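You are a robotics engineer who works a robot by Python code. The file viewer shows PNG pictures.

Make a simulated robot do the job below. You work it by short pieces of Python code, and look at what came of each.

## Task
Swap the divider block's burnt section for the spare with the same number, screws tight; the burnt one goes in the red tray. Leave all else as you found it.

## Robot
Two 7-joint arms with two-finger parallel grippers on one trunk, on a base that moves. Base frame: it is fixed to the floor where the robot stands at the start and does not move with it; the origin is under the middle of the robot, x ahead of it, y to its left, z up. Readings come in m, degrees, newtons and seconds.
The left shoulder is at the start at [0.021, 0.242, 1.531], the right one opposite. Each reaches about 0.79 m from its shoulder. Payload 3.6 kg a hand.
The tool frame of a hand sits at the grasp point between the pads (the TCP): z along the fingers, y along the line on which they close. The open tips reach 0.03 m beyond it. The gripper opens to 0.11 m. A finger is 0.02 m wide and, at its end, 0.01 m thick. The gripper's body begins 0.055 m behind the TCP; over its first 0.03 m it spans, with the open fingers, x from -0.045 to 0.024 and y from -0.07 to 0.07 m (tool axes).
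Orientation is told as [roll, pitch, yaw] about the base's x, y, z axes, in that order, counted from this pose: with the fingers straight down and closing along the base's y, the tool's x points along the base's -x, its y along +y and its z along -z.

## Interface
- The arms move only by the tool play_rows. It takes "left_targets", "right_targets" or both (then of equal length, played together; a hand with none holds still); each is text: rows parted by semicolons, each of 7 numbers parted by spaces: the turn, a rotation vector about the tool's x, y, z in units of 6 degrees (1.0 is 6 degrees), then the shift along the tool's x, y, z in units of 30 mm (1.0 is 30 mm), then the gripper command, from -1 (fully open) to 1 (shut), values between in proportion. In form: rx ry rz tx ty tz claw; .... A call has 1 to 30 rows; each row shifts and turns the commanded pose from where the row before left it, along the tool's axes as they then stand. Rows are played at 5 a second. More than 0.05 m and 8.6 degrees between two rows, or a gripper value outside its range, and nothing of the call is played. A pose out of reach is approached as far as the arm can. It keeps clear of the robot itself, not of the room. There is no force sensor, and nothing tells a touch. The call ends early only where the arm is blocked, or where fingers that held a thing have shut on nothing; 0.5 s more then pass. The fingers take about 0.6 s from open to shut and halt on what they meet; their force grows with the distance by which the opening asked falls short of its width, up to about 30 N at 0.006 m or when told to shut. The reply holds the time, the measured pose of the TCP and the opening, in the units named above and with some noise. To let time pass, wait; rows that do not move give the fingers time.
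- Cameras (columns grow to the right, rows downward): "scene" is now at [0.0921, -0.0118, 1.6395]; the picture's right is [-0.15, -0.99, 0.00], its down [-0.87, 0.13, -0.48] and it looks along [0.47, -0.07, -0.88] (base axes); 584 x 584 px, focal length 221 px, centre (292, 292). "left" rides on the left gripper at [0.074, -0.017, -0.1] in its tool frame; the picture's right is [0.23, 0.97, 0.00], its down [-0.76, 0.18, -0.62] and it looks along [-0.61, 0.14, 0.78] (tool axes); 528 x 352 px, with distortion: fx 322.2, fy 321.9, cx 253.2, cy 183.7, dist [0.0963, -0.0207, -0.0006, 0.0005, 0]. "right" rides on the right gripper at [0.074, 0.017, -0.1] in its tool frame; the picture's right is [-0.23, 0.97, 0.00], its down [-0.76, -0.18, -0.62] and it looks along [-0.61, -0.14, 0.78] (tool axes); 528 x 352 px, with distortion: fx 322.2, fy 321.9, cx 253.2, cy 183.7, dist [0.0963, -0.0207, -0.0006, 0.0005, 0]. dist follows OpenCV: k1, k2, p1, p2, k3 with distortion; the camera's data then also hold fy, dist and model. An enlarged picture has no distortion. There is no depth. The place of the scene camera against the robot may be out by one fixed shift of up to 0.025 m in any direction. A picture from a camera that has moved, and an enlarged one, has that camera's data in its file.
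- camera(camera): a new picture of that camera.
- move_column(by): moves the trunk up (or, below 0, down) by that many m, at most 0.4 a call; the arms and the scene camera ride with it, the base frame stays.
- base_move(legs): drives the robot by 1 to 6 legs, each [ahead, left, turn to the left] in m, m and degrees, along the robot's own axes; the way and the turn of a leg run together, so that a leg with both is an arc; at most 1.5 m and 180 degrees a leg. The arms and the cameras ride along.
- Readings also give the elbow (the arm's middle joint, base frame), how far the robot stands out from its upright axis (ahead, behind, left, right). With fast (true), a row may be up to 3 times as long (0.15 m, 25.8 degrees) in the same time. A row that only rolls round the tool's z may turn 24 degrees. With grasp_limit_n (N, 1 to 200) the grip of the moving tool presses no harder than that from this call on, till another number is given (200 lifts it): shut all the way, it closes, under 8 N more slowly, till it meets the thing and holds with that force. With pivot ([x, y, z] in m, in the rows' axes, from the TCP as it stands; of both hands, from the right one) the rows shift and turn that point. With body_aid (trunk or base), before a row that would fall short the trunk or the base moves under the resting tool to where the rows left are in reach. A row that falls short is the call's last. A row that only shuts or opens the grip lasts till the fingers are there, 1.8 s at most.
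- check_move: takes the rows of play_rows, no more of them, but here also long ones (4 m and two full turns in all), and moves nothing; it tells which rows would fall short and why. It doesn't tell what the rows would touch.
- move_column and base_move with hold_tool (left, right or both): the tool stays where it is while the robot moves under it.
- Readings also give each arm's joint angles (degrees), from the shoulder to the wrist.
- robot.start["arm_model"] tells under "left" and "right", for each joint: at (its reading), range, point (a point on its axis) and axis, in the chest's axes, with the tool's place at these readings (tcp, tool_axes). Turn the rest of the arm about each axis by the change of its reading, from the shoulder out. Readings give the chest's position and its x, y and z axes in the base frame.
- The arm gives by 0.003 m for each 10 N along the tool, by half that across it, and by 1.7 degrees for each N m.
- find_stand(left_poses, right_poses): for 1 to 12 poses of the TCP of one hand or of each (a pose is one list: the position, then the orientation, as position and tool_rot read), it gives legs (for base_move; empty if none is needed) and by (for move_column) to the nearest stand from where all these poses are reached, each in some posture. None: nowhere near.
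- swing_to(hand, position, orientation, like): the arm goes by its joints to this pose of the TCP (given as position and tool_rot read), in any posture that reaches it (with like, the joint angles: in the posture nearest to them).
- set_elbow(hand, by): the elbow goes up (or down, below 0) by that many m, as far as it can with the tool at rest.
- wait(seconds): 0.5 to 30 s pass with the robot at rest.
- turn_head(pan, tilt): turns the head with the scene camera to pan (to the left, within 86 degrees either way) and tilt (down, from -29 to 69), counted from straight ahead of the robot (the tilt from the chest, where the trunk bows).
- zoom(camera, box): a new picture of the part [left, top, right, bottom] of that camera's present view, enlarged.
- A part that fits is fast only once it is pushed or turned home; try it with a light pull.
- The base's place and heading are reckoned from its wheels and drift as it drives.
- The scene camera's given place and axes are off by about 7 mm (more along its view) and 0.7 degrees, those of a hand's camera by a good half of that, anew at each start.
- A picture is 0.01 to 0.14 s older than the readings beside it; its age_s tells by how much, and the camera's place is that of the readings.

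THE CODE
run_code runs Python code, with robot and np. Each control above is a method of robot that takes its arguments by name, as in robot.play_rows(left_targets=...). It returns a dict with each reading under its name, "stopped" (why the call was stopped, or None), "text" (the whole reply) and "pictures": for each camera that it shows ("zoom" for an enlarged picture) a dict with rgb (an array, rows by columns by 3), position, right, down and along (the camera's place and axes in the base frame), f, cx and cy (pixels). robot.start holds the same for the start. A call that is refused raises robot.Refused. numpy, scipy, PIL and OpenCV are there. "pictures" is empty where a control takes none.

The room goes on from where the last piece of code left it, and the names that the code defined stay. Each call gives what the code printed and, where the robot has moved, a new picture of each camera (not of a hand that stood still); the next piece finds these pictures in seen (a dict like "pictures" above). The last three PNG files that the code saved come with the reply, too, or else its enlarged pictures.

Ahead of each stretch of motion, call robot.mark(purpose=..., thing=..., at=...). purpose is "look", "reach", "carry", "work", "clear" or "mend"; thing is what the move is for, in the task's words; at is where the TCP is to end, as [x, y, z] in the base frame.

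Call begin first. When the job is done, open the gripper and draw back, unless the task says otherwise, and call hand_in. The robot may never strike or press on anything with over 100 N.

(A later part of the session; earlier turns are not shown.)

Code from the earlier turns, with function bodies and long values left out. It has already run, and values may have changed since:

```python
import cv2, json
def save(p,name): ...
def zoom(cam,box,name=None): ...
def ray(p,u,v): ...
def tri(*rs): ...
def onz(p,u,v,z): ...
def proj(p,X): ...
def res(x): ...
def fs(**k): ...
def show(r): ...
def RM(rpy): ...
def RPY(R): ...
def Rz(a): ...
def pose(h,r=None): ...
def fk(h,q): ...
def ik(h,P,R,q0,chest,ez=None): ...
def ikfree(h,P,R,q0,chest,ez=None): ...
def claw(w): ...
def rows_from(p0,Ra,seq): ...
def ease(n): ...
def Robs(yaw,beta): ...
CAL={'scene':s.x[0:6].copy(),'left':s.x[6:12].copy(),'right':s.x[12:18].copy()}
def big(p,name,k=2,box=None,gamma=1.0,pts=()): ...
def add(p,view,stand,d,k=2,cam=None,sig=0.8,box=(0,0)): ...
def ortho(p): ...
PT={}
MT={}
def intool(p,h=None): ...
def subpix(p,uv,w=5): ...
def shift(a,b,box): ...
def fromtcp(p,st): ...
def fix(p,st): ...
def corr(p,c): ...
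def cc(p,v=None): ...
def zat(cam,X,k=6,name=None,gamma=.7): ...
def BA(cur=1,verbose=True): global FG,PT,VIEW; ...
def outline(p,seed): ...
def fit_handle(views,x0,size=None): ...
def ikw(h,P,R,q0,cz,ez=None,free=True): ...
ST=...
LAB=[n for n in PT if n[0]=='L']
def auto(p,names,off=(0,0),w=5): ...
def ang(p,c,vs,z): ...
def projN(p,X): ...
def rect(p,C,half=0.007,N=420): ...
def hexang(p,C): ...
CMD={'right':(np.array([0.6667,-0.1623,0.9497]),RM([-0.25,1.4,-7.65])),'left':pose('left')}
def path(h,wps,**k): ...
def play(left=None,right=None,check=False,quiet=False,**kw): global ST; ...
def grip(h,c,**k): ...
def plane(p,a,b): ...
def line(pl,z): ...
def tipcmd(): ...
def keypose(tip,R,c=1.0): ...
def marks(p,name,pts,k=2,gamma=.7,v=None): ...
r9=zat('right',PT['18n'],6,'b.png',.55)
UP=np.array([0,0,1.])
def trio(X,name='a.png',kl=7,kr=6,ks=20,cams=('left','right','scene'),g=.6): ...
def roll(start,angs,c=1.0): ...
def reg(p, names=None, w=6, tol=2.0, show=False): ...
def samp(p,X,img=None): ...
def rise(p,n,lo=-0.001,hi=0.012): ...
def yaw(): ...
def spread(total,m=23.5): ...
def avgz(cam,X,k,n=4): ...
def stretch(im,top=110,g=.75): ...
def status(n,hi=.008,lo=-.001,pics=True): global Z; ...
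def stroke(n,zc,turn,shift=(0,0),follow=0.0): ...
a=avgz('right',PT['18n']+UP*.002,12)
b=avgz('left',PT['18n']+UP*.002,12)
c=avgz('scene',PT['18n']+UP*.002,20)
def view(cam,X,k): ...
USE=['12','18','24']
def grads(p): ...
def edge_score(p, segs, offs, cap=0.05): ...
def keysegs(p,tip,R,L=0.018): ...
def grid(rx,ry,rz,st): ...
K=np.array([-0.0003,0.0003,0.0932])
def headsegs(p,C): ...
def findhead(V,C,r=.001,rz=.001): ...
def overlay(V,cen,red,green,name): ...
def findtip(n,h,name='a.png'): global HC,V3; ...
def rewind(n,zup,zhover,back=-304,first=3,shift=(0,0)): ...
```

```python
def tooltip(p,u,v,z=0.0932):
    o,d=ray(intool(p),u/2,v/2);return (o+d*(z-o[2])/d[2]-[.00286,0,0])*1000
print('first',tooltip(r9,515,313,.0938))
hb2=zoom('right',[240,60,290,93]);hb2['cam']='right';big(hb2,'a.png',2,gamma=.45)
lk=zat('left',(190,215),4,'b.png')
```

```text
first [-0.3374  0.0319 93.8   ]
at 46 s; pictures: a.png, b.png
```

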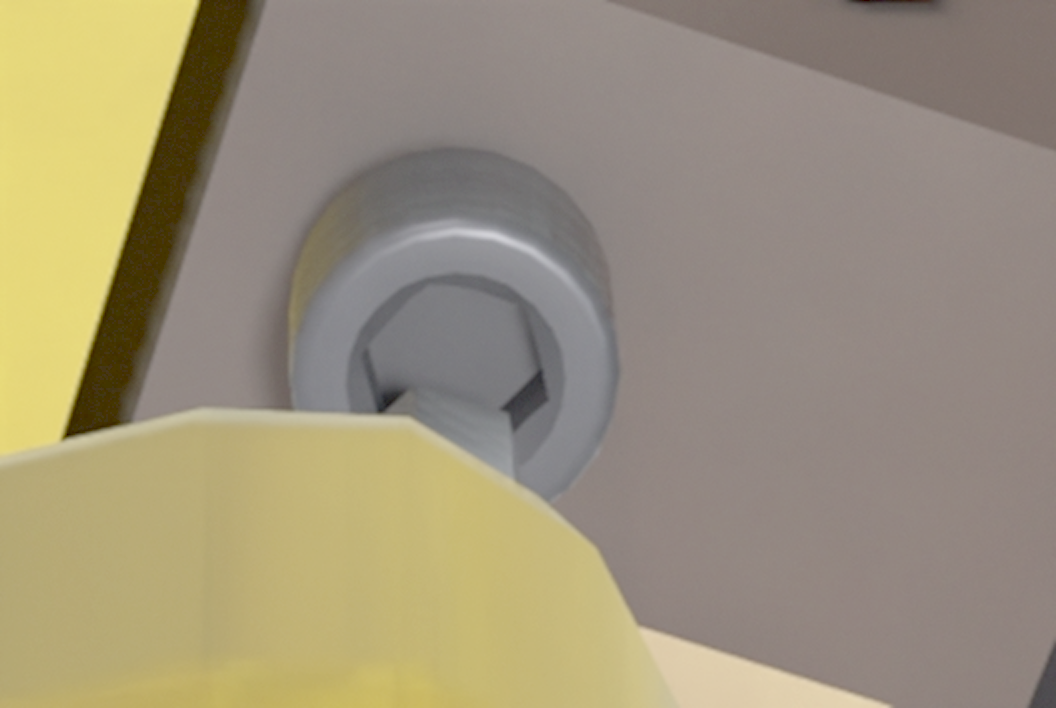

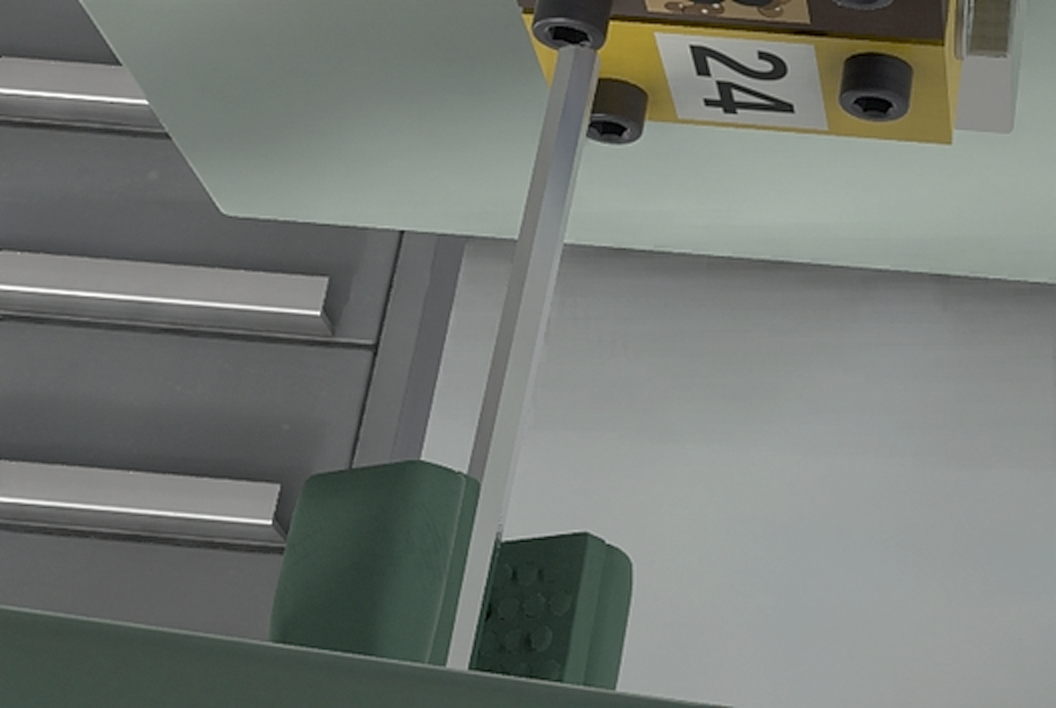

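```python
print('now',tooltip(hb2,413,389,.0932),tooltip(hb2,413,389,.0925))
fix(hb2,ST);P,R=pose('right');q=cc(hb2);ql=cc(lk)
def pin(q,X,uv):
    q=dict(q);d=np.array(uv)/2-projN(q,X);q['cx']+=d[0];q['cy']+=d[1];return q
q=pin(q,HC,(455,378));ql=pin(ql,HC,(567,32))
o,d=ray(q,413/2,389/2);t,er=tri((o-R[:,0]*.00286,d),ray(ql,579/2,54/2));print((t-HC)*1000,er)
for c,p in V3.items(): print(c,p['reg'],p['f'])
```

```text
now [-1.7495 -1.1458 93.2   ] [-1.49   -1.0959 92.5   ]
[1.9567 0.7712 3.0772] [3.293536836835208e-05, 3.293536836853129e-05]
left (array([1.9, 2.2]), 6, 12) 2238.4
right (array([-2.1,  1.5]), 6, 12) 2598.4
scene (array([ 1.1, -0.3]), 7, 12) 3536.3
at 46 s; pictures: none, as the robot has not moved
```

```python
K=np.array([-0.0016,-0.0011,0.0927])
def nudge(d,n=2,dyaw=0):
    t=tipcmd();R=CMD['right'][1];return play(right=[keypose(t+np.array(d)*1e-3*u,R@Rz(-dyaw*u)) for u in np.arange(1,n+1)/n])
nudge([-1.9,-0.8,-2.2]);e=findtip('18n',2.6)
```

```text
right [0.4705, -0.1138, 1.0233] [-0.1, -0.3, 53.5] lag mm [-1.   0.6 -0.2] deg [ 0.3 -0.6  0.1] w 0.0175 q [32.7, 4.5, -55.6, 107.2, 136.8, 164.2, 112.6] elbow [0.3278, -0.3387, 1.1005]
head [ 0.2  -0.04  2.56] tip-mouth seen [0.77 1.45 0.33] by reading [0.6 1.3 0.8] cmd [0.5 0.3 1. ] [6, 7, 5]
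at 46 s; pictures: scene, a.png
```

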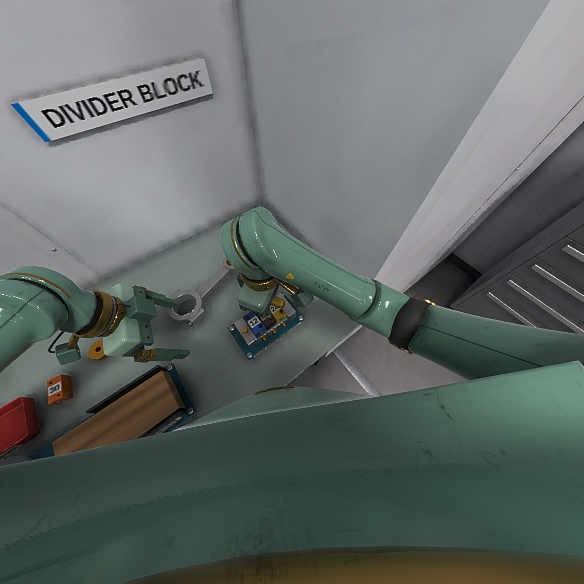

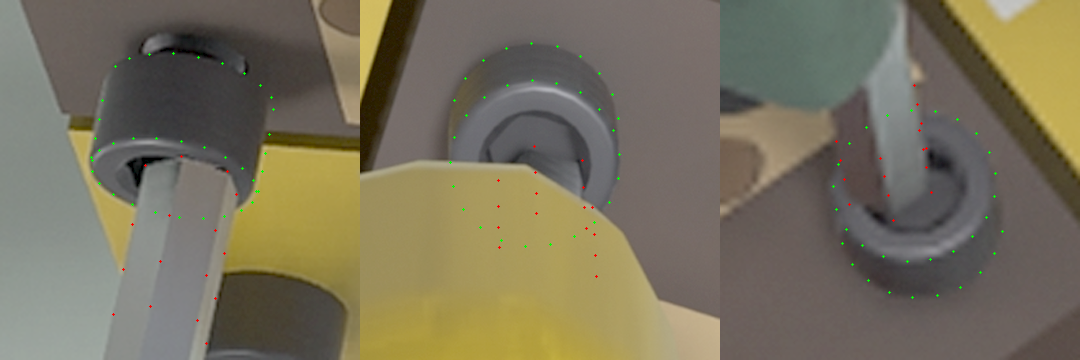

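```python
nudge([-0.9,-1.5,0.0]);e=findtip('18n',2.6)
```

```text
right [0.4689, -0.1155, 1.0232] [0.0, -0.4, 53.5] lag mm [-1.7  0.4 -0.3] deg [ 0.4 -0.6  0.1] w 0.0175 q [32.2, 4.9, -55.3, 107.8, 136.8, 164.0, 112.4] elbow [0.3256, -0.3398, 1.097]
head [0.52 0.04 1.6 ] tip-mouth seen [ 0.62 -0.45  2.54] by reading [-1.4 -0.2  1.7] cmd [-0.7 -1.3  2. ] [5, 5, 6]
at 47 s; pictures: scene, a.png
```

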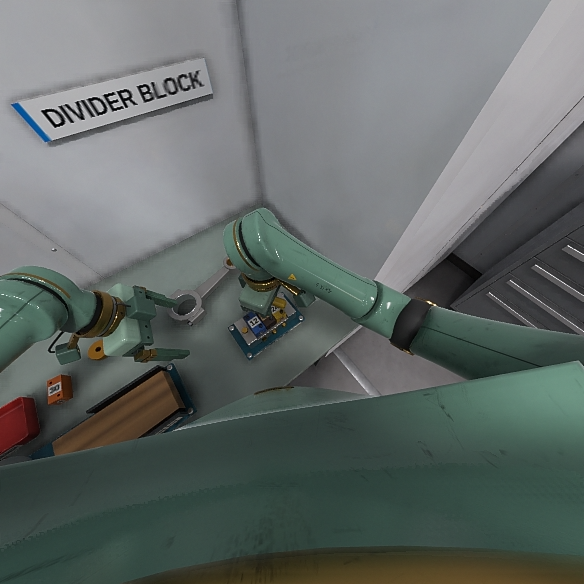

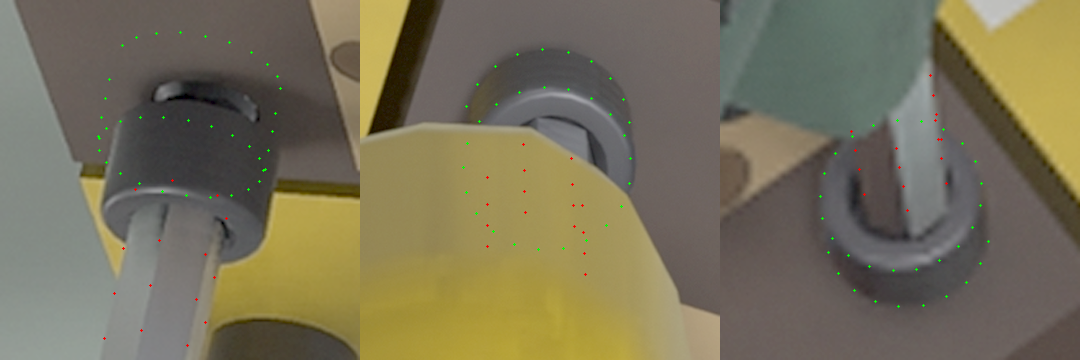

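```python
def labsegs(use):
    S=[]
    for s in use:
        c=[PT['L'+s+k] for k in ('NL','FL','FR','NR')]
        for i in range(4):
            for u in range(4): S.append([c[i]+(c[(i+1)%4]-c[i])*u/4,c[i]+(c[(i+1)%4]-c[i])*(u+1)/4])
    return np.array(S)
def reg(p,names=None,segs=None,rng=None):
    q=cc(p);S=labsegs(USE) if segs is None else segs;C=S.mean((0,1));Rc=ortho(q);dep=(C-q['position'])@Rc[:,2];d=np.zeros(3)
    rng=rng or (.004 if p['cam']=='scene' else .0025)
    for o in (grid(rng,rng,0,.00015),grid(.0002,.0002,0,.00002)):
        sc=edge_score(q,S,(o+d)@Rc.T);d=d+o[np.argmax(sc)]
    off=d[:2]*q['f']/dep;q['cx']+=off[0];q['cy']+=off[1];q['reg']=(off.round(2),(d[:2]*1000).round(1).tolist(),len(S));return q
e=findtip('18n',2.6)
t=tipcmd();Rc_=CMD['right'][1]
play(right=[keypose(t-UP*.0015,Rc_),keypose(t-UP*.0033,Rc_),keypose(t-UP*.0042,Rc_)])
Z=trio(PT['18n']+UP*.003,'b.png');P,R=pose('right');print((P+R@K-PT['18n'])*1000)
```

```text
head [ 0.16 -0.08  2.76] tip-mouth seen [-0.22 -0.18 -1.37] by reading [-1.  -0.1  0.5] cmd [-0.3 -1.2  0.8] [[0.5, 0.2], [0.6, 0.0], [0.1, 0.0]]
right [0.4701, -0.1156, 1.0201] [-0.2, -0.3, 53.6] lag mm [-0.5  0.3  0.8] deg [ 0.2 -0.7  0.2] w 0.0175 q [31.5, 4.7, -55.1, 107.6, 136.4, 163.4, 112.4] elbow [0.3219, -0.3384, 1.0977]
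[ 0.5002 -0.5832  0.1918]
at 48 s; pictures: scene, a.png, b.png
```

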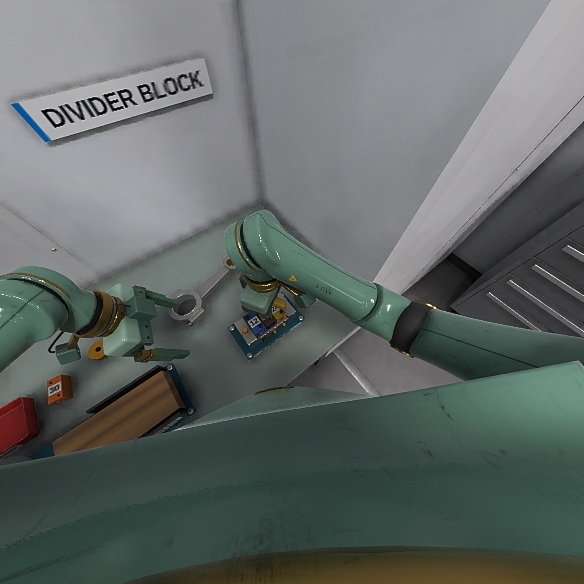

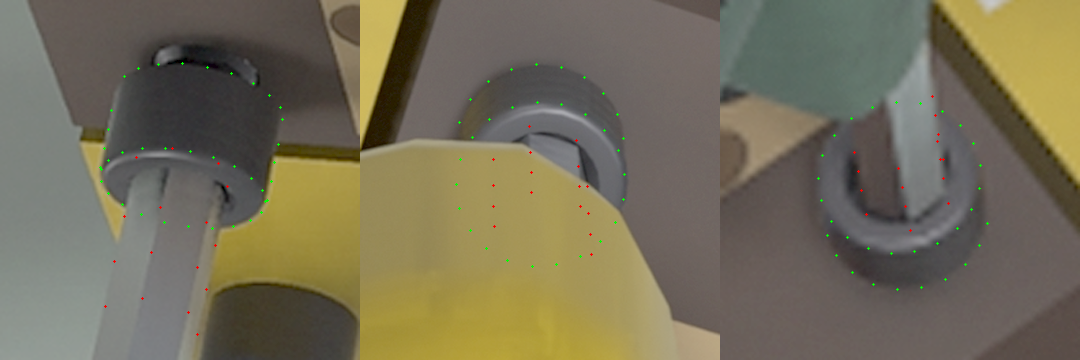

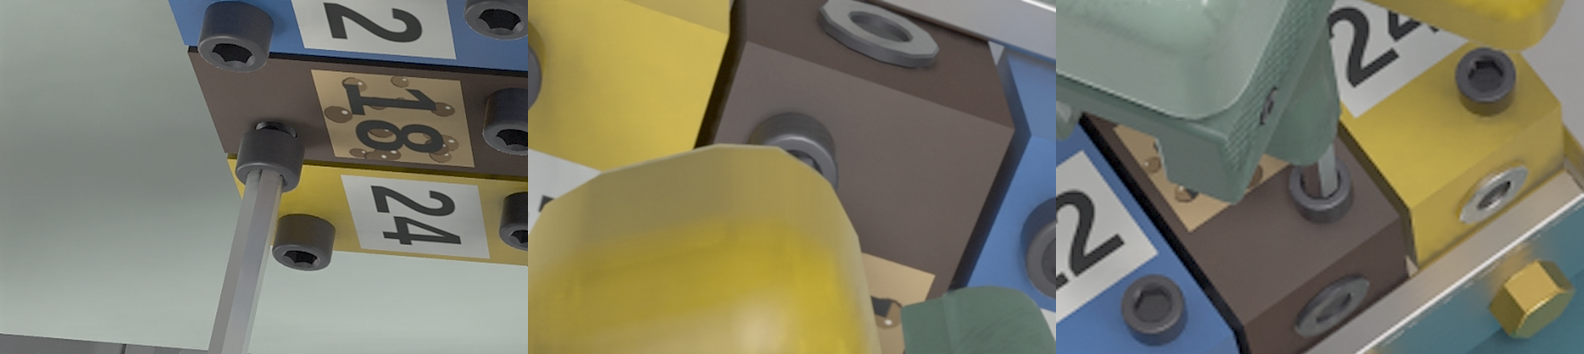

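```python
AX=np.array([0.0005,0.0005])   # commanded axis minus real axis, at tip level
def turn(n,ang,dz=0.0,cen=1.0,rows=None):
    P,R=CMD['right'];ax=P+R[:,2]*K[2];d=np.r_[(PT[n][:2]+AX-ax[:2])*cen,dz*1e-3];s=np.sign(ang)
    s0=(P+d,R@Rz(-s*6),1.0);sr=[s0]+roll(s0,rows or spread(ang-s*6))
    if play(right=sr,check=True): return play(right=sr)
def head(n,h,name='a.png',rz=.0012,cams=(('left',7),('scene',20))):
    global V3,HC
    C=PT[n]+UP*h*1e-3;V3={c:view(c,C,k) for c,k in cams};HC=findhead(V3,C,r=.0004,rz=rz);P,R=pose('right')
    print('head',((HC-PT[n])*1000).round(2),'rise',round(rise(V3['left'],n,lo=h*1e-3-.0008,hi=h*1e-3+.0012)-.48,2),'tip depth by reading',((P+R@K-HC)*1000).round(1))
    if name: overlay(V3,HC,lambda p:[],lambda p:headsegs(p,HC)[:,0],name)
turn('18n',302,0.3);head('18n',3.2)
```

```text
every row is in reach
right [0.472, -0.113, 1.0206] [0.0, 0.1, -4.3] lag mm [-1.   0.5  1. ] deg [ 0.1 -0.2  0.3] w 0.0175 q [41.6, 9.4, -65.3, 106.3, 165.3, 144.5, -163.1] elbow [0.359, -0.3663, 1.1269]
head [0.12 0.04 3.72] rise 3.44 tip depth by reading [ 1.2 -0.1 -3. ]
at 51 s; pictures: scene, right, a.png
```

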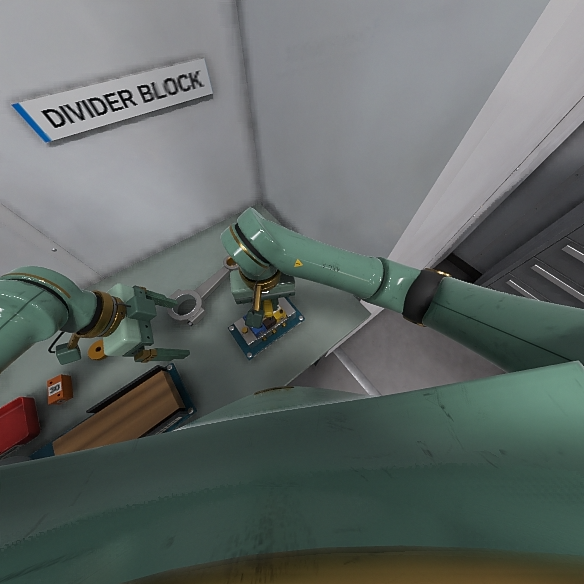

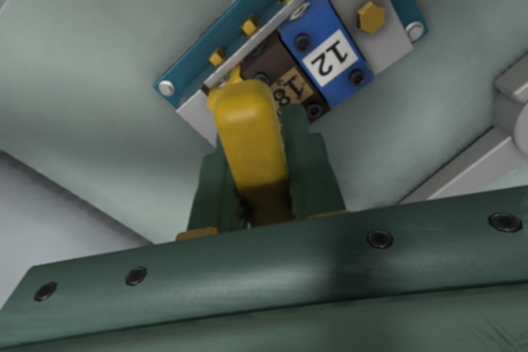

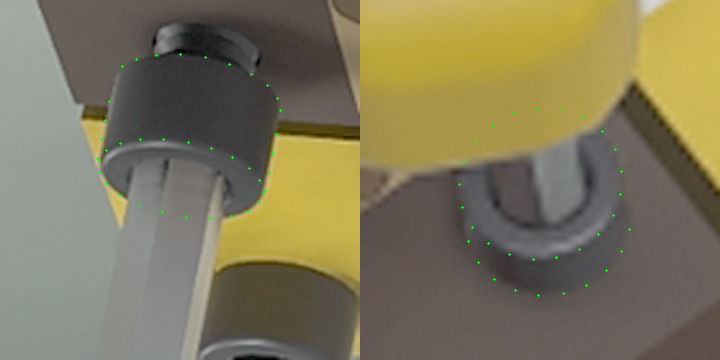

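```python
def rewind(n,h,back=-304,first=3,off=(0,0),gap=1.2,target=None):
    # lift out, wind the wrist back, come down to just over the mouth of screw n (head h mm up)
    P,R=CMD['right'];s=-np.sign(back);top=PT[n][2]+(h+5.5)*1e-3;lift=top-tipcmd()[2]
    Rf=R@Rz(-back);Pf=keypose(np.r_[PT[n][:2]+np.array(off)*1e-3,top],Rf)[0]
    up=[(P+UP*lift*0.45,R@Rz(s*first*.7),1.),(P+UP*lift*0.9,R@Rz(s*first),1.),(Pf,R@Rz(s*first),1.)]
    sr=up+roll(up[-1],spread(back+s*first+s*4));d=(5.5-gap)*1e-3
    sr+=[(Pf-UP*d*.7,Rf,1.),(Pf-UP*d,Rf,1.)]
    if play(right=sr,check=True): return play(right=sr)
rewind('18n',3.5,off=(0.1,-0.3));e=findtip('18n',3.5)
```

```text
every row is in reach
right [0.47, -0.1146, 1.0242] [0.4, 0.0, 51.4] lag mm [-0.8  0.3 -0.4] deg [ 0.4 -0.  -0. ] w 0.0175 q [32.7, 4.7, -55.5, 107.2, 136.5, 165.2, 114.0] elbow [0.3274, -0.3414, 1.0996]
head [0.16 0.08 3.7 ] tip-mouth seen [-2.24 -0.83  0.27] by reading [-0.8  0.5  0.6] cmd [-0.1 -0.4  1. ] [[0.4, 0.3], [0.2, 0.7], [0.3, 0.1]]
at 55 s; pictures: scene, right, a.png
```

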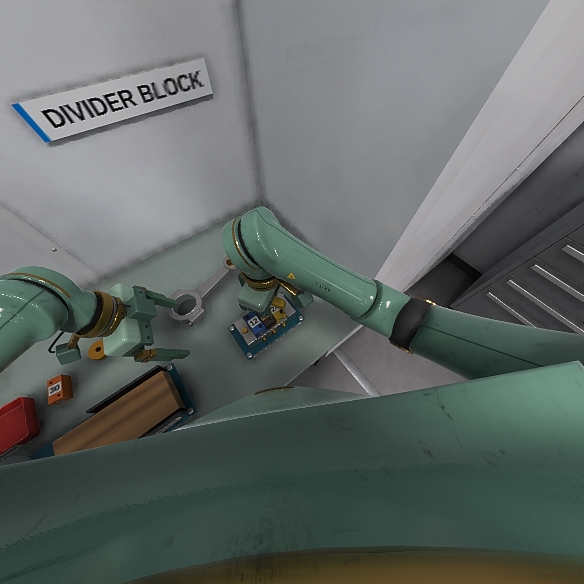

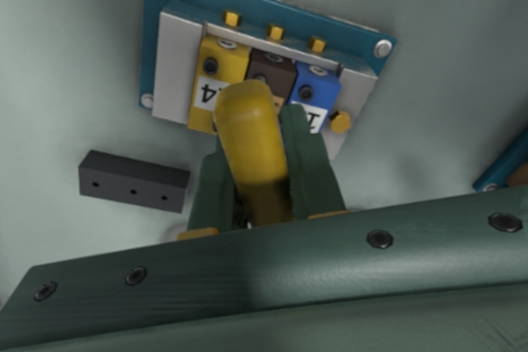

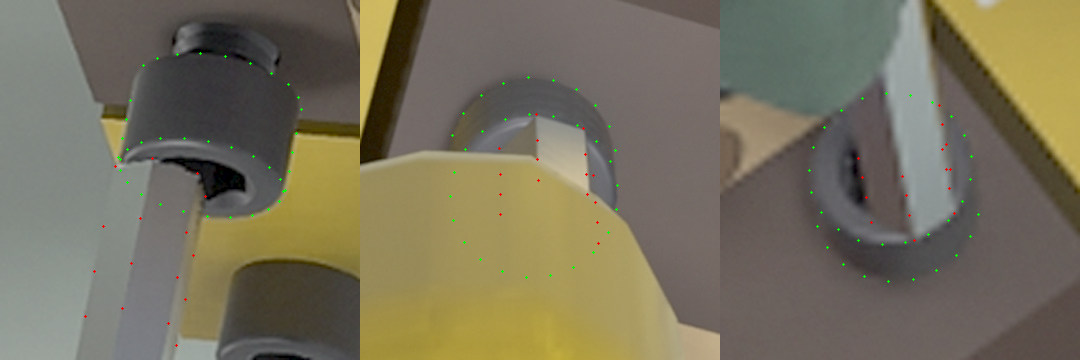

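```python
def Kseen(e):
    p=V3['right'];u,v=projN(p,HC+e)-p['reg'][0]*p['f']/ (322.2*2.8) *0
    q=dict(p);q['position']=MT['right'][0];q['Rc']=MT['right'][1];q=corr(q,CAL['right']);o,d=ray(q,u,v);return o+d*(K[2]-o[2])/d[2]
K=Kseen(e);print('K',K*1000)
def seat(n,h,e=None,tol=0.45):
    global K
    for i in range(4):
        if e is None: e=findtip(n,h)
        if np.linalg.norm(e[:2])*1000<tol and e[2]<.0012: break
        if np.linalg.norm(e[:2])>.004: print('too far');return False
        nudge([-e[0]*1000,-e[1]*1000,0.4-e[2]*1000 if e[2]>.0009 else 0]);e=None
    else: return False
    t=tipcmd()-np.r_[e[:2],0];Rc_=CMD['right'][1];d=max(e[2],0)+.0041
    play(right=[keypose(t-UP*d*u,Rc_) for u in (.25,.65,1)]);P,R=pose('right');dep=(P+R@K-HC)[2]*1000;print('depth by reading',round(dep,1));return dep<-1.6
if seat('18n',3.5,e):
    turn('18n',304,0.3);head('18n',4.1,'b.png')
```

```text
K [ 0.4554 -0.6239 92.7   ]
right [0.4718, -0.1144, 1.0234] [0.6, 0.2, 51.3] lag mm [-1.2 -0.3 -1.2] deg [ 0.3  0.2 -0.1] w 0.0175 q [32.6, 4.3, -55.1, 106.5, 136.5, 164.7, 113.7] elbow [0.3284, -0.3394, 1.0988]
head [0.16 0.04 3.66] tip-mouth seen [ 0.1  -0.25 -0.28] by reading [-1.1 -0.6 -0.2] cmd [ 0.5 -0.8  1.1] [[0.7, 0.2], [0.8, -0.2], [0.1, -0.3]]
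right [0.4717, -0.1138, 1.0194] [0.2, 0.1, 51.4] lag mm [-1.2  0.  -1.1] deg [ 0.1 -0.1 -0. ] w 0.0175 q [32.7, 4.5, -55.7, 106.4, 138.5, 162.5, 116.1] elbow [0.3267, -0.3399, 1.0975]
depth by reading -4.2
every row is in reach
right [0.4725, -0.1134, 1.0204] [-0.1, -0.1, -4.5] lag mm [-0.5  0.1 -0.4] deg [-0.  -0.4  0.1] w 0.0172 q [41.8, 9.5, -65.5, 106.7, 165.0, 144.8, -162.8] elbow [0.36, -0.366, 1.1264]
head [-0.24  0.44  4.54] rise 3.98 tip depth by reading [ 0.4 -0.4 -4.1]
at 61 s; pictures: scene, right, a.png, b.png
```

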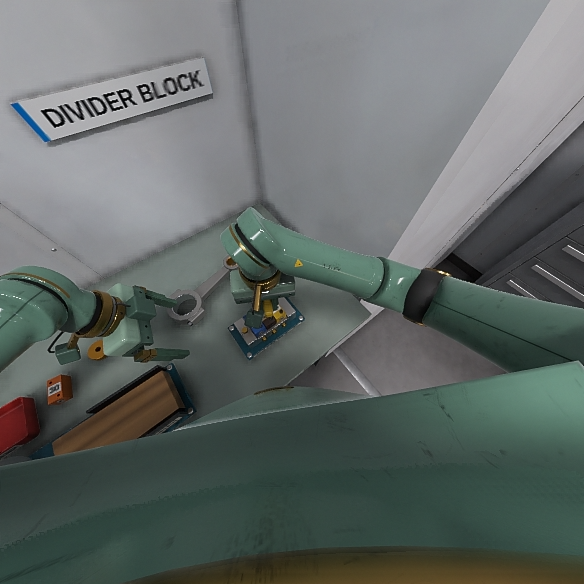

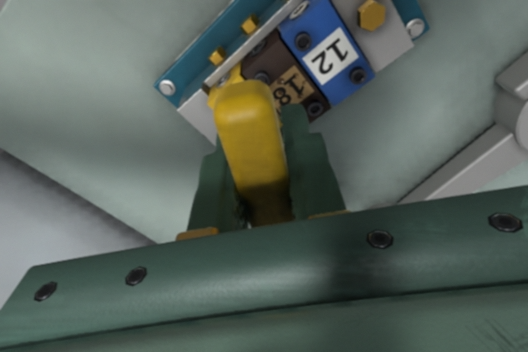

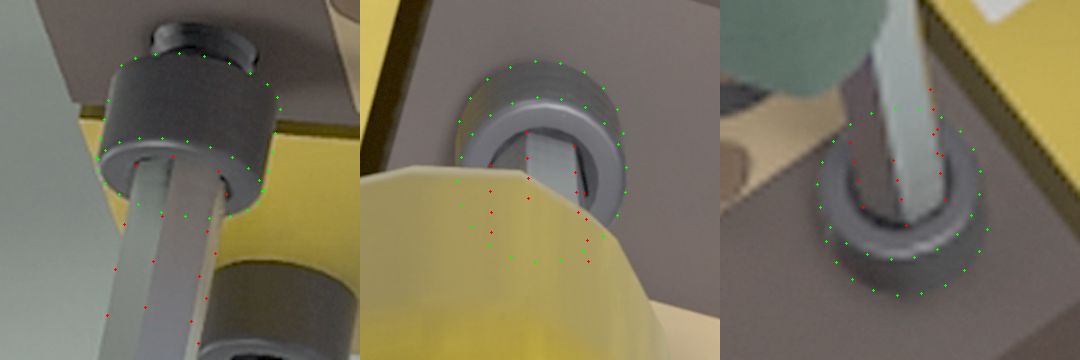

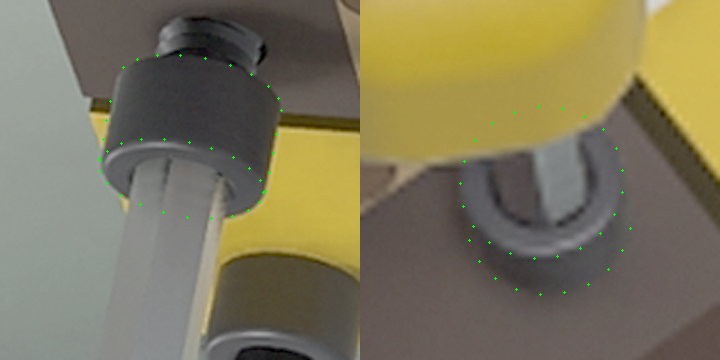

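```python
C=PT['18n']+UP*.0042;V3={c:view(c,C,k) for c,k in (('left',9),('right',8),('scene',20))}
HC=findhead(V3,C,r=.001,rz=.001);print((HC-PT['18n'])*1000)
overlay(V3,HC,lambda p:[],lambda p:headsegs(p,HC)[:,0],'a.png');big(V3['left'],'b.png',2,gamma=.55)
C=PT['18f'];V3={c:view(c,C,k) for c,k in (('left',9),('right',8),('scene',20))};print('far screw, tight:',(findhead(V3,C)-C)*1000,rise(V3['left'],'18f',hi=.002))
```

```text
[-0.24  0.52  4.56]
far screw, tight: [-0.12  0.36  0.6 ] 0.66
at 61 s; pictures: a.png, b.png
```

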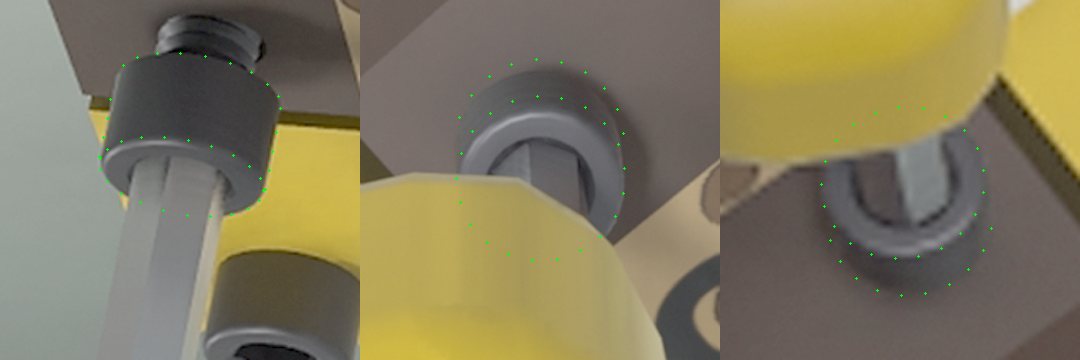

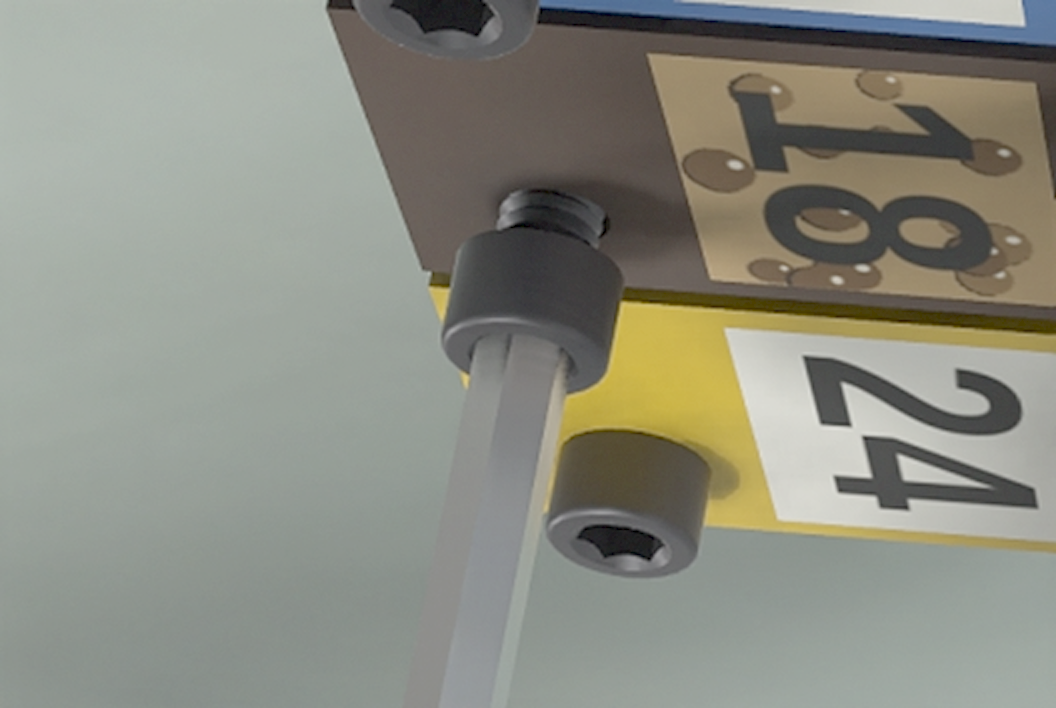

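```python
K=np.array([0.0002,-0.0004,0.0927])
rewind('18n',4.3,off=(0.5,-0.5),gap=4.0);e=findtip('18n',4.3);print(rise(V3['left'],'18n',.003,.006),rise(V3['left'],'12n',-.001,.002),rise(V3['left'],'24n',-.001,.002),Kseen(e)*1000)
```

```text
every row is in reach
right [0.4725, -0.1144, 1.0277] [0.2, 0.0, 51.6] lag mm [-0.4 -0.3 -0.5] deg [ 0.2 -0.2  0.2] w 0.0172 q [34.0, 4.9, -56.3, 107.4, 138.0, 165.0, 115.2] elbow [0.3339, -0.3438, 1.1013]
head [ 0.04 -0.32  4.42] tip-mouth seen [-0.44  0.25  2.61] by reading [ 0.4 -0.1  3.4] cmd [ 0.5 -0.2  3.9] [[0.4, 0.4], [-0.6, 0.5], [0.3, -0.1]]
4.74 -0.68 0.7 [ 0.8202  0.5905 92.7   ]
at 65 s; pictures: scene, right, a.png
```

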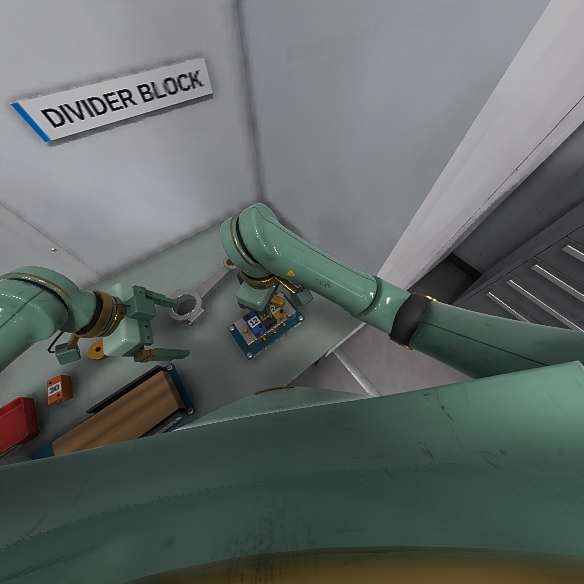

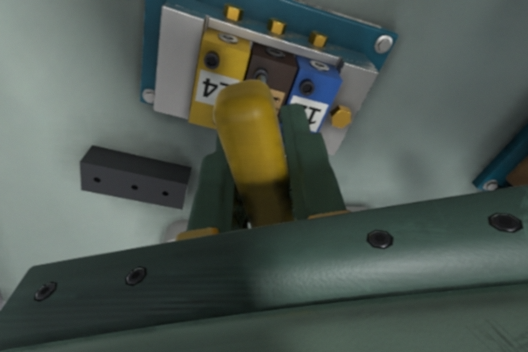

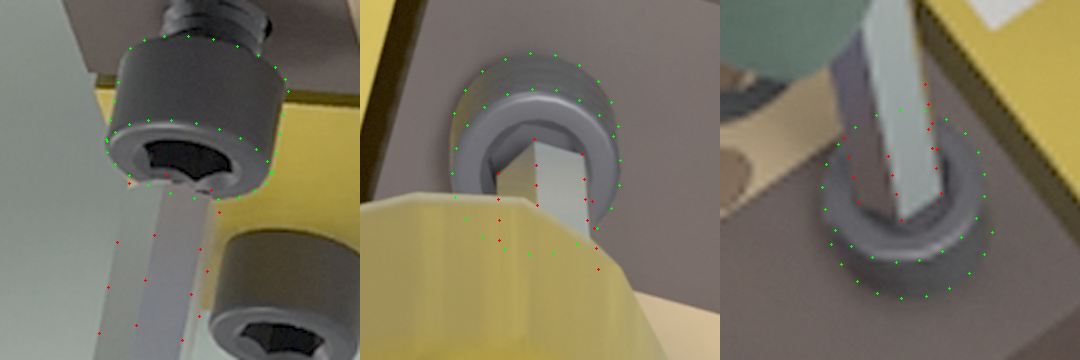

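```python
if seat('18n',4.3,e):
    turn('18n',304,0.5);head('18n',4.9,'b.png')
```

```text
right [0.4721, -0.1139, 1.0243] [0.2, 0.1, 51.6] lag mm [-1.2  0.5 -1.7] deg [ 0.1 -0.1  0.2] w 0.0172 q [33.6, 4.8, -56.0, 107.1, 137.9, 164.6, 115.0] elbow [0.3301, -0.3396, 1.1028]
head [ 0.   -0.16  4.5 ] tip-mouth seen [-0.5  -0.09  1.53] by reading [-0.   0.1 -0.1] cmd [ 0.9 -0.6  1.6] [[0.3, 0.3], [-0.0, -0.3], [0.3, -0.1]]
right [0.4731, -0.1146, 1.0226] [0.1, 0.0, 51.6] lag mm [-0.7 -0.3 -2.3] deg [ 0.2 -0.3  0.2] w 0.0172 q [32.9, 4.6, -55.5, 106.7, 137.7, 163.8, 114.8] elbow [0.3315, -0.3403, 1.0989]
head [ 0.2  -0.32  4.5 ] tip-mouth seen [-0.02 -0.25 -1.72] by reading [ 1.  -0.4 -1.8] cmd [ 1.2 -0.3  0.5] [[0.4, 0.3], [-0.5, 0.4], [0.3, -0.1]]
right [0.4727, -0.1122, 1.0211] [0.1, 0.0, 51.6] lag mm [-1.1  1.8  0.3] deg [ 0.2 -0.3  0.2] w 0.0172 q [32.6, 4.3, -55.4, 106.5, 137.4, 163.4, 114.8] elbow [0.327, -0.3351, 1.1005]
depth by reading -3.3
every row is in reach
right [0.4722, -0.1122, 1.0211] [-0.1, 0.1, -4.4] lag mm [-0.8  1.3 -0.2] deg [ 0.  -0.2  0.2] w 0.0172 q [41.8, 9.5, -65.3, 106.7, 165.0, 145.1, -163.3] elbow [0.363, -0.3666, 1.1272]
head [-0.2  -0.2   4.38] rise 4.12 tip depth by reading [ 0.   1.7 -3.2]
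at 70 s; pictures: scene, right, a.png, b.png
```

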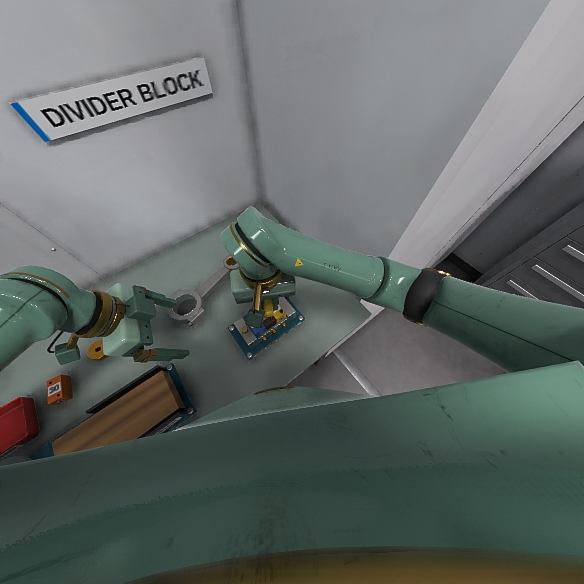

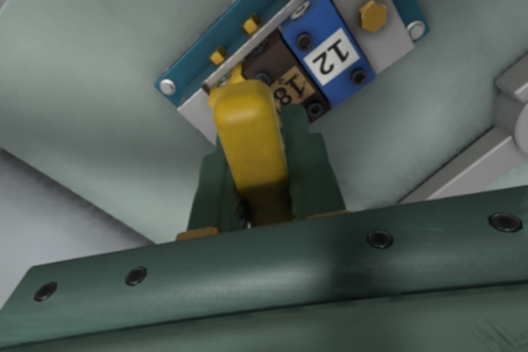

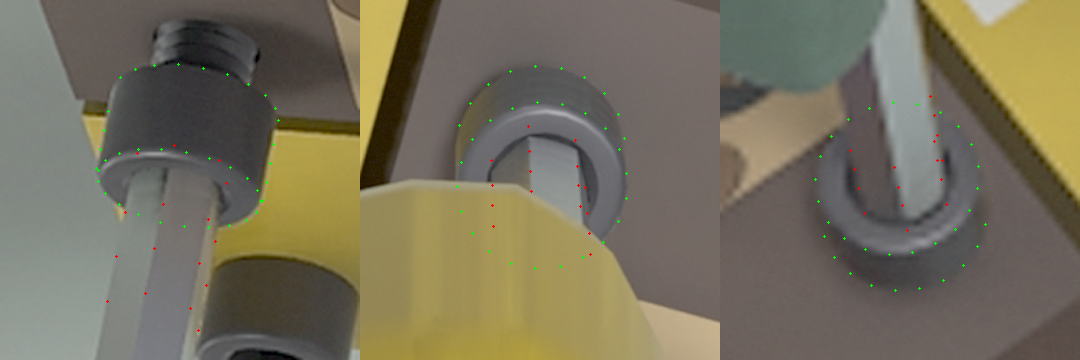

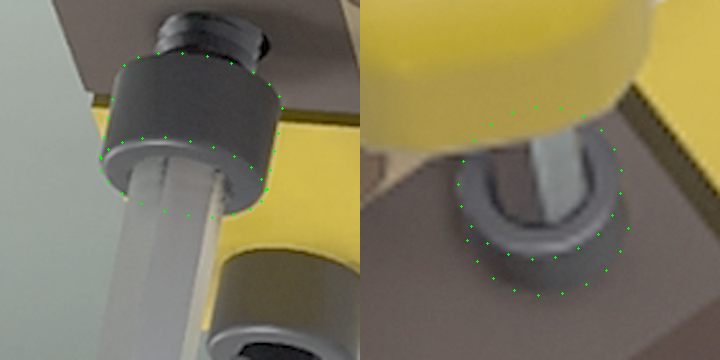

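```python
def transfer(n,h,back,clear,off=(0.6,-0.4),gap=2.5,first=3):
    P,R=CMD['right'];s=-np.sign(back);top=PT[n][2]+clear*1e-3;lift=top-tipcmd()[2]
    Rf=R@Rz(-back);Pf=keypose(np.r_[PT[n][:2]+np.array(off)*1e-3,top],Rf)[0];P1=P+UP*lift
    up=[(P+UP*lift*0.4,R@Rz(s*first*.7),1.),(P+UP*lift*0.85,R@Rz(s*first),1.)]+[(P1+(Pf-P1)*u,R@Rz(s*(first+a)),1.) for u,a in ((.05,4),(.35,12),(.75,20),(1,28))]
    sr=up+roll(up[-1],spread(back+s*(first+28+4)));d=(clear-h-gap)*1e-3
    sr+=[(Pf-UP*d*.7,Rf,1.),(Pf-UP*d,Rf,1.)]
    if play(right=sr,check=True): return play(right=sr)
def findtip(n,h,name='a.png',use=('left','right','scene')):
    global V3,HC
    C=PT[n]+UP*h*1e-3;P,R=pose('right');t=P+R@K-[0,.0003,0]
    V3={c:view(c,C+UP*.003,k) for c,k in (('left',7),('right',8),('scene',20))}
    HC=C=findhead({c:V3[c] for c in use},C)
    for o in (grid(.0021,.0021,.0021,.00015),grid(.0002,.0002,.0002,.00005)):
        sc=0
        for c,L,w1,w2 in (('left',.018,1,2),('scene',.012,1,2),('right',.004,1,2)):
            if c in use: a,b=keysegs(V3[c],t,R,L);sc=sc+w1*edge_score(V3[c],a,o)+w2*edge_score(V3[c],b,o)
        t=t+o[np.argmax(sc-0.3*(o**2).sum(1)/.001**2)]
    if name: overlay(V3,(t+C)/2,lambda p:list(keysegs(p,t,R,.009)[0][:,1])+list(keysegs(p,t,R)[1].reshape(-1,3)),lambda p:headsegs(p,C)[:,0],name)
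    print('head',((C-PT[n])*1000).round(2),'tip-mouth seen',((t-C)*1000).round(2),'by reading',((P+R@K-C)*1000).round(1),'cmd',((tipcmd()-C)*1000).round(1));return t-C
robot.mark(purpose='work',thing='far screw of the burnt section',at=(PT['18f']+[0,0,.0895]).tolist())
K=np.array([0.0004,0.0,0.0925])
transfer('18f',0,-335.3,11);e=findtip('18f',0,use=('left','right'))
```

```text
every row is in reach
right [0.5046, -0.0877, 1.0208] [0.1, 0.4, 20.3] lag mm [ 0.  -1.1 -1.5] deg [0.1 0.1 0.2] w 0.0172 q [32.1, -4.7, -49.9, 96.2, 128.3, 164.0, 137.2] elbow [0.3337, -0.2884, 1.1026]
head [ 0.   -0.04  0.28] tip-mouth seen [-0.37 -1.09  0.33] by reading [ 0.5 -1.4  0.7] cmd [ 0.6 -0.4  2.2]
at 75 s; pictures: scene, right, a.png
```

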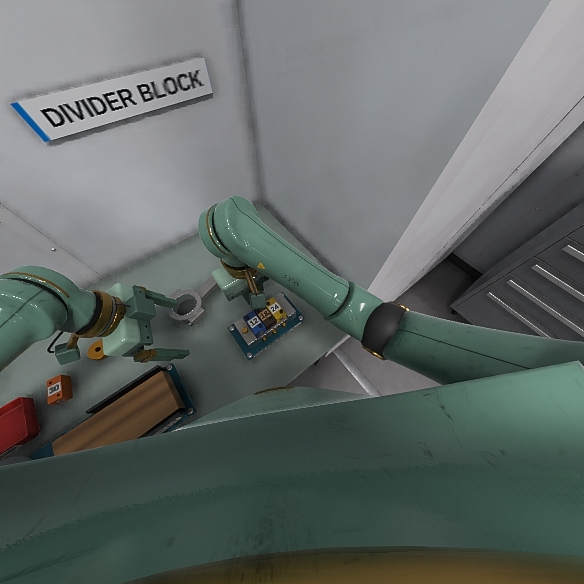

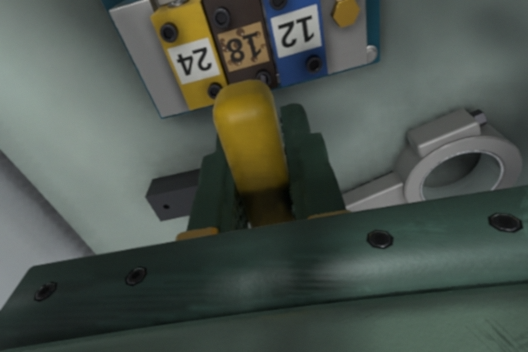

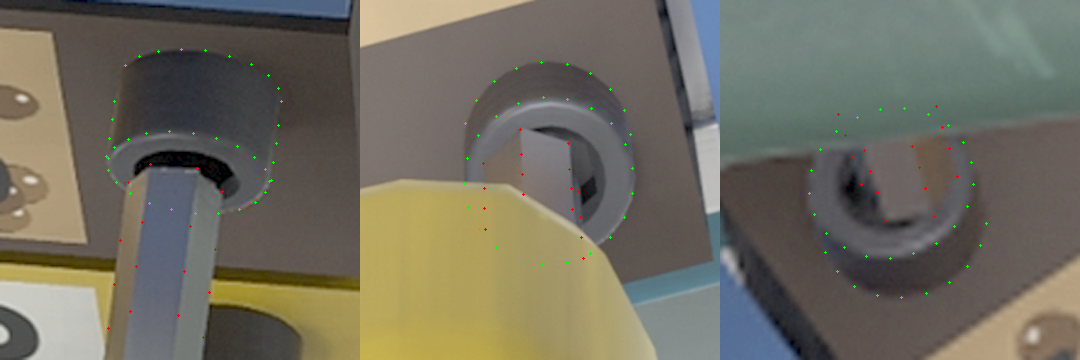

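```python
def seat(n,h,e=None,tol=0.5,use=('left','right','scene')):
    for i in range(4):
        if e is None: e=findtip(n,h,use=use)
        if np.linalg.norm(e[:2])*1000<tol and e[2]<.0016: break
        if np.linalg.norm(e[:2])>.004: print('too far');return False
        t=tipcmd();R=CMD['right'][1];d=np.r_[-e[:2],0.0006-e[2] if e[2]>.0011 else 0]
        if not play(right=[keypose(t+d*u,R) for u in (.5,1)],quiet=True): return False
        e=None
    else: return False
    t=tipcmd()-np.r_[e[:2],0];Rc_=CMD['right'][1];d=max(e[2],-.001)+.0043
    play(right=[keypose(t-UP*d*u,Rc_) for u in (.25,.65,1)],quiet=True);P,R=pose('right');dep=(P+R@K-HC)[2]*1000;print('depth by reading',round(dep,1),'cmd',round((tipcmd()-HC)[2]*1000,1));return dep<-1.6
if seat('18f',0,e,use=('left','right')):
    turn('18f',338,0.0,rows=[7,10,15]+[22]*13+[14]);head('18f',0.9,'b.png')
```

```text
head [0.04 0.04 0.32] tip-mouth seen [-0.41 -1.11  0.38] by reading [-0.1 -1.5  1.4] cmd [0.9 0.7 2.2]
head [0.   0.   0.28] tip-mouth seen [0.49 0.01 1.23] by reading [ 1.4 -0.1  2. ] cmd [1.4 1.8 2.2]
depth by reading -1.4 cmd -3.3
at 77 s; pictures: scene, right, a.png
```

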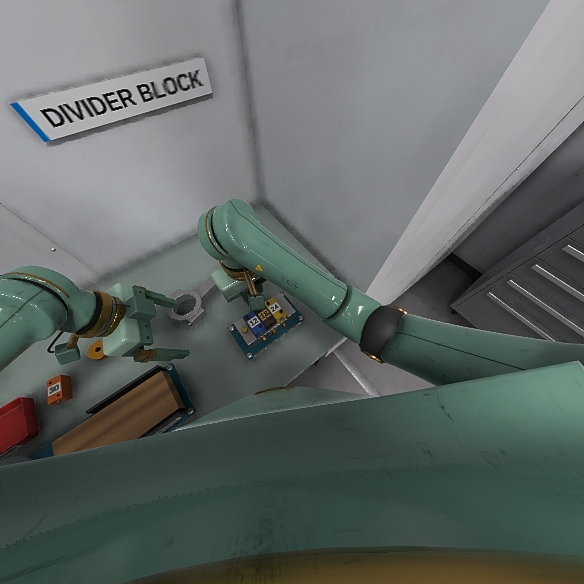

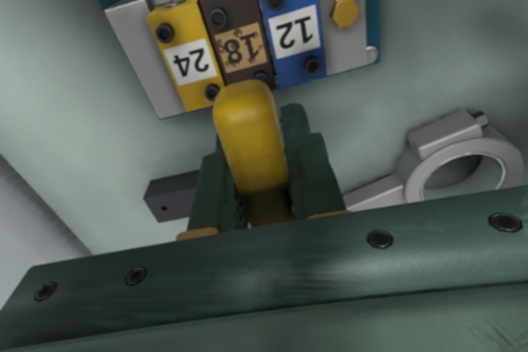

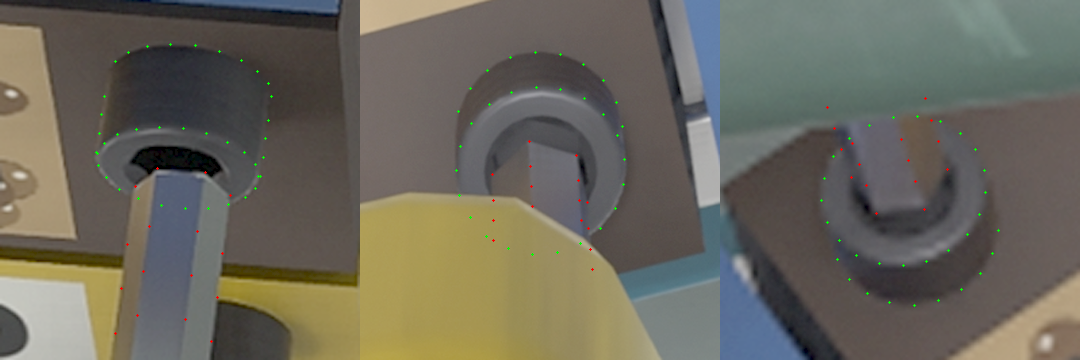

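```python
def fingerz():
    # height of the right fingertips from the left camera, with the key's axis on the screw
    P,R=pose('right');p=view('left',P+R@[0,0,.028],5);return p
pf=fingerz();P,R=pose('right');w=ST['right_grip_width']/2+.001
big(pf,'b.png',2,gamma=.6,pts=[projN(pf,P+R@[sx*.0098,sy*w,.0301]) for sx in(-1,1) for sy in(-1,1)])
head('18f',0,cams=(('left',7),('right',8),('scene',20)))
```

```text
head [0.08 0.08 0.32] rise -0.12 tip depth by reading [-0.5  0.4 -1.5]
at 77 s; pictures: b.png, a.png
```

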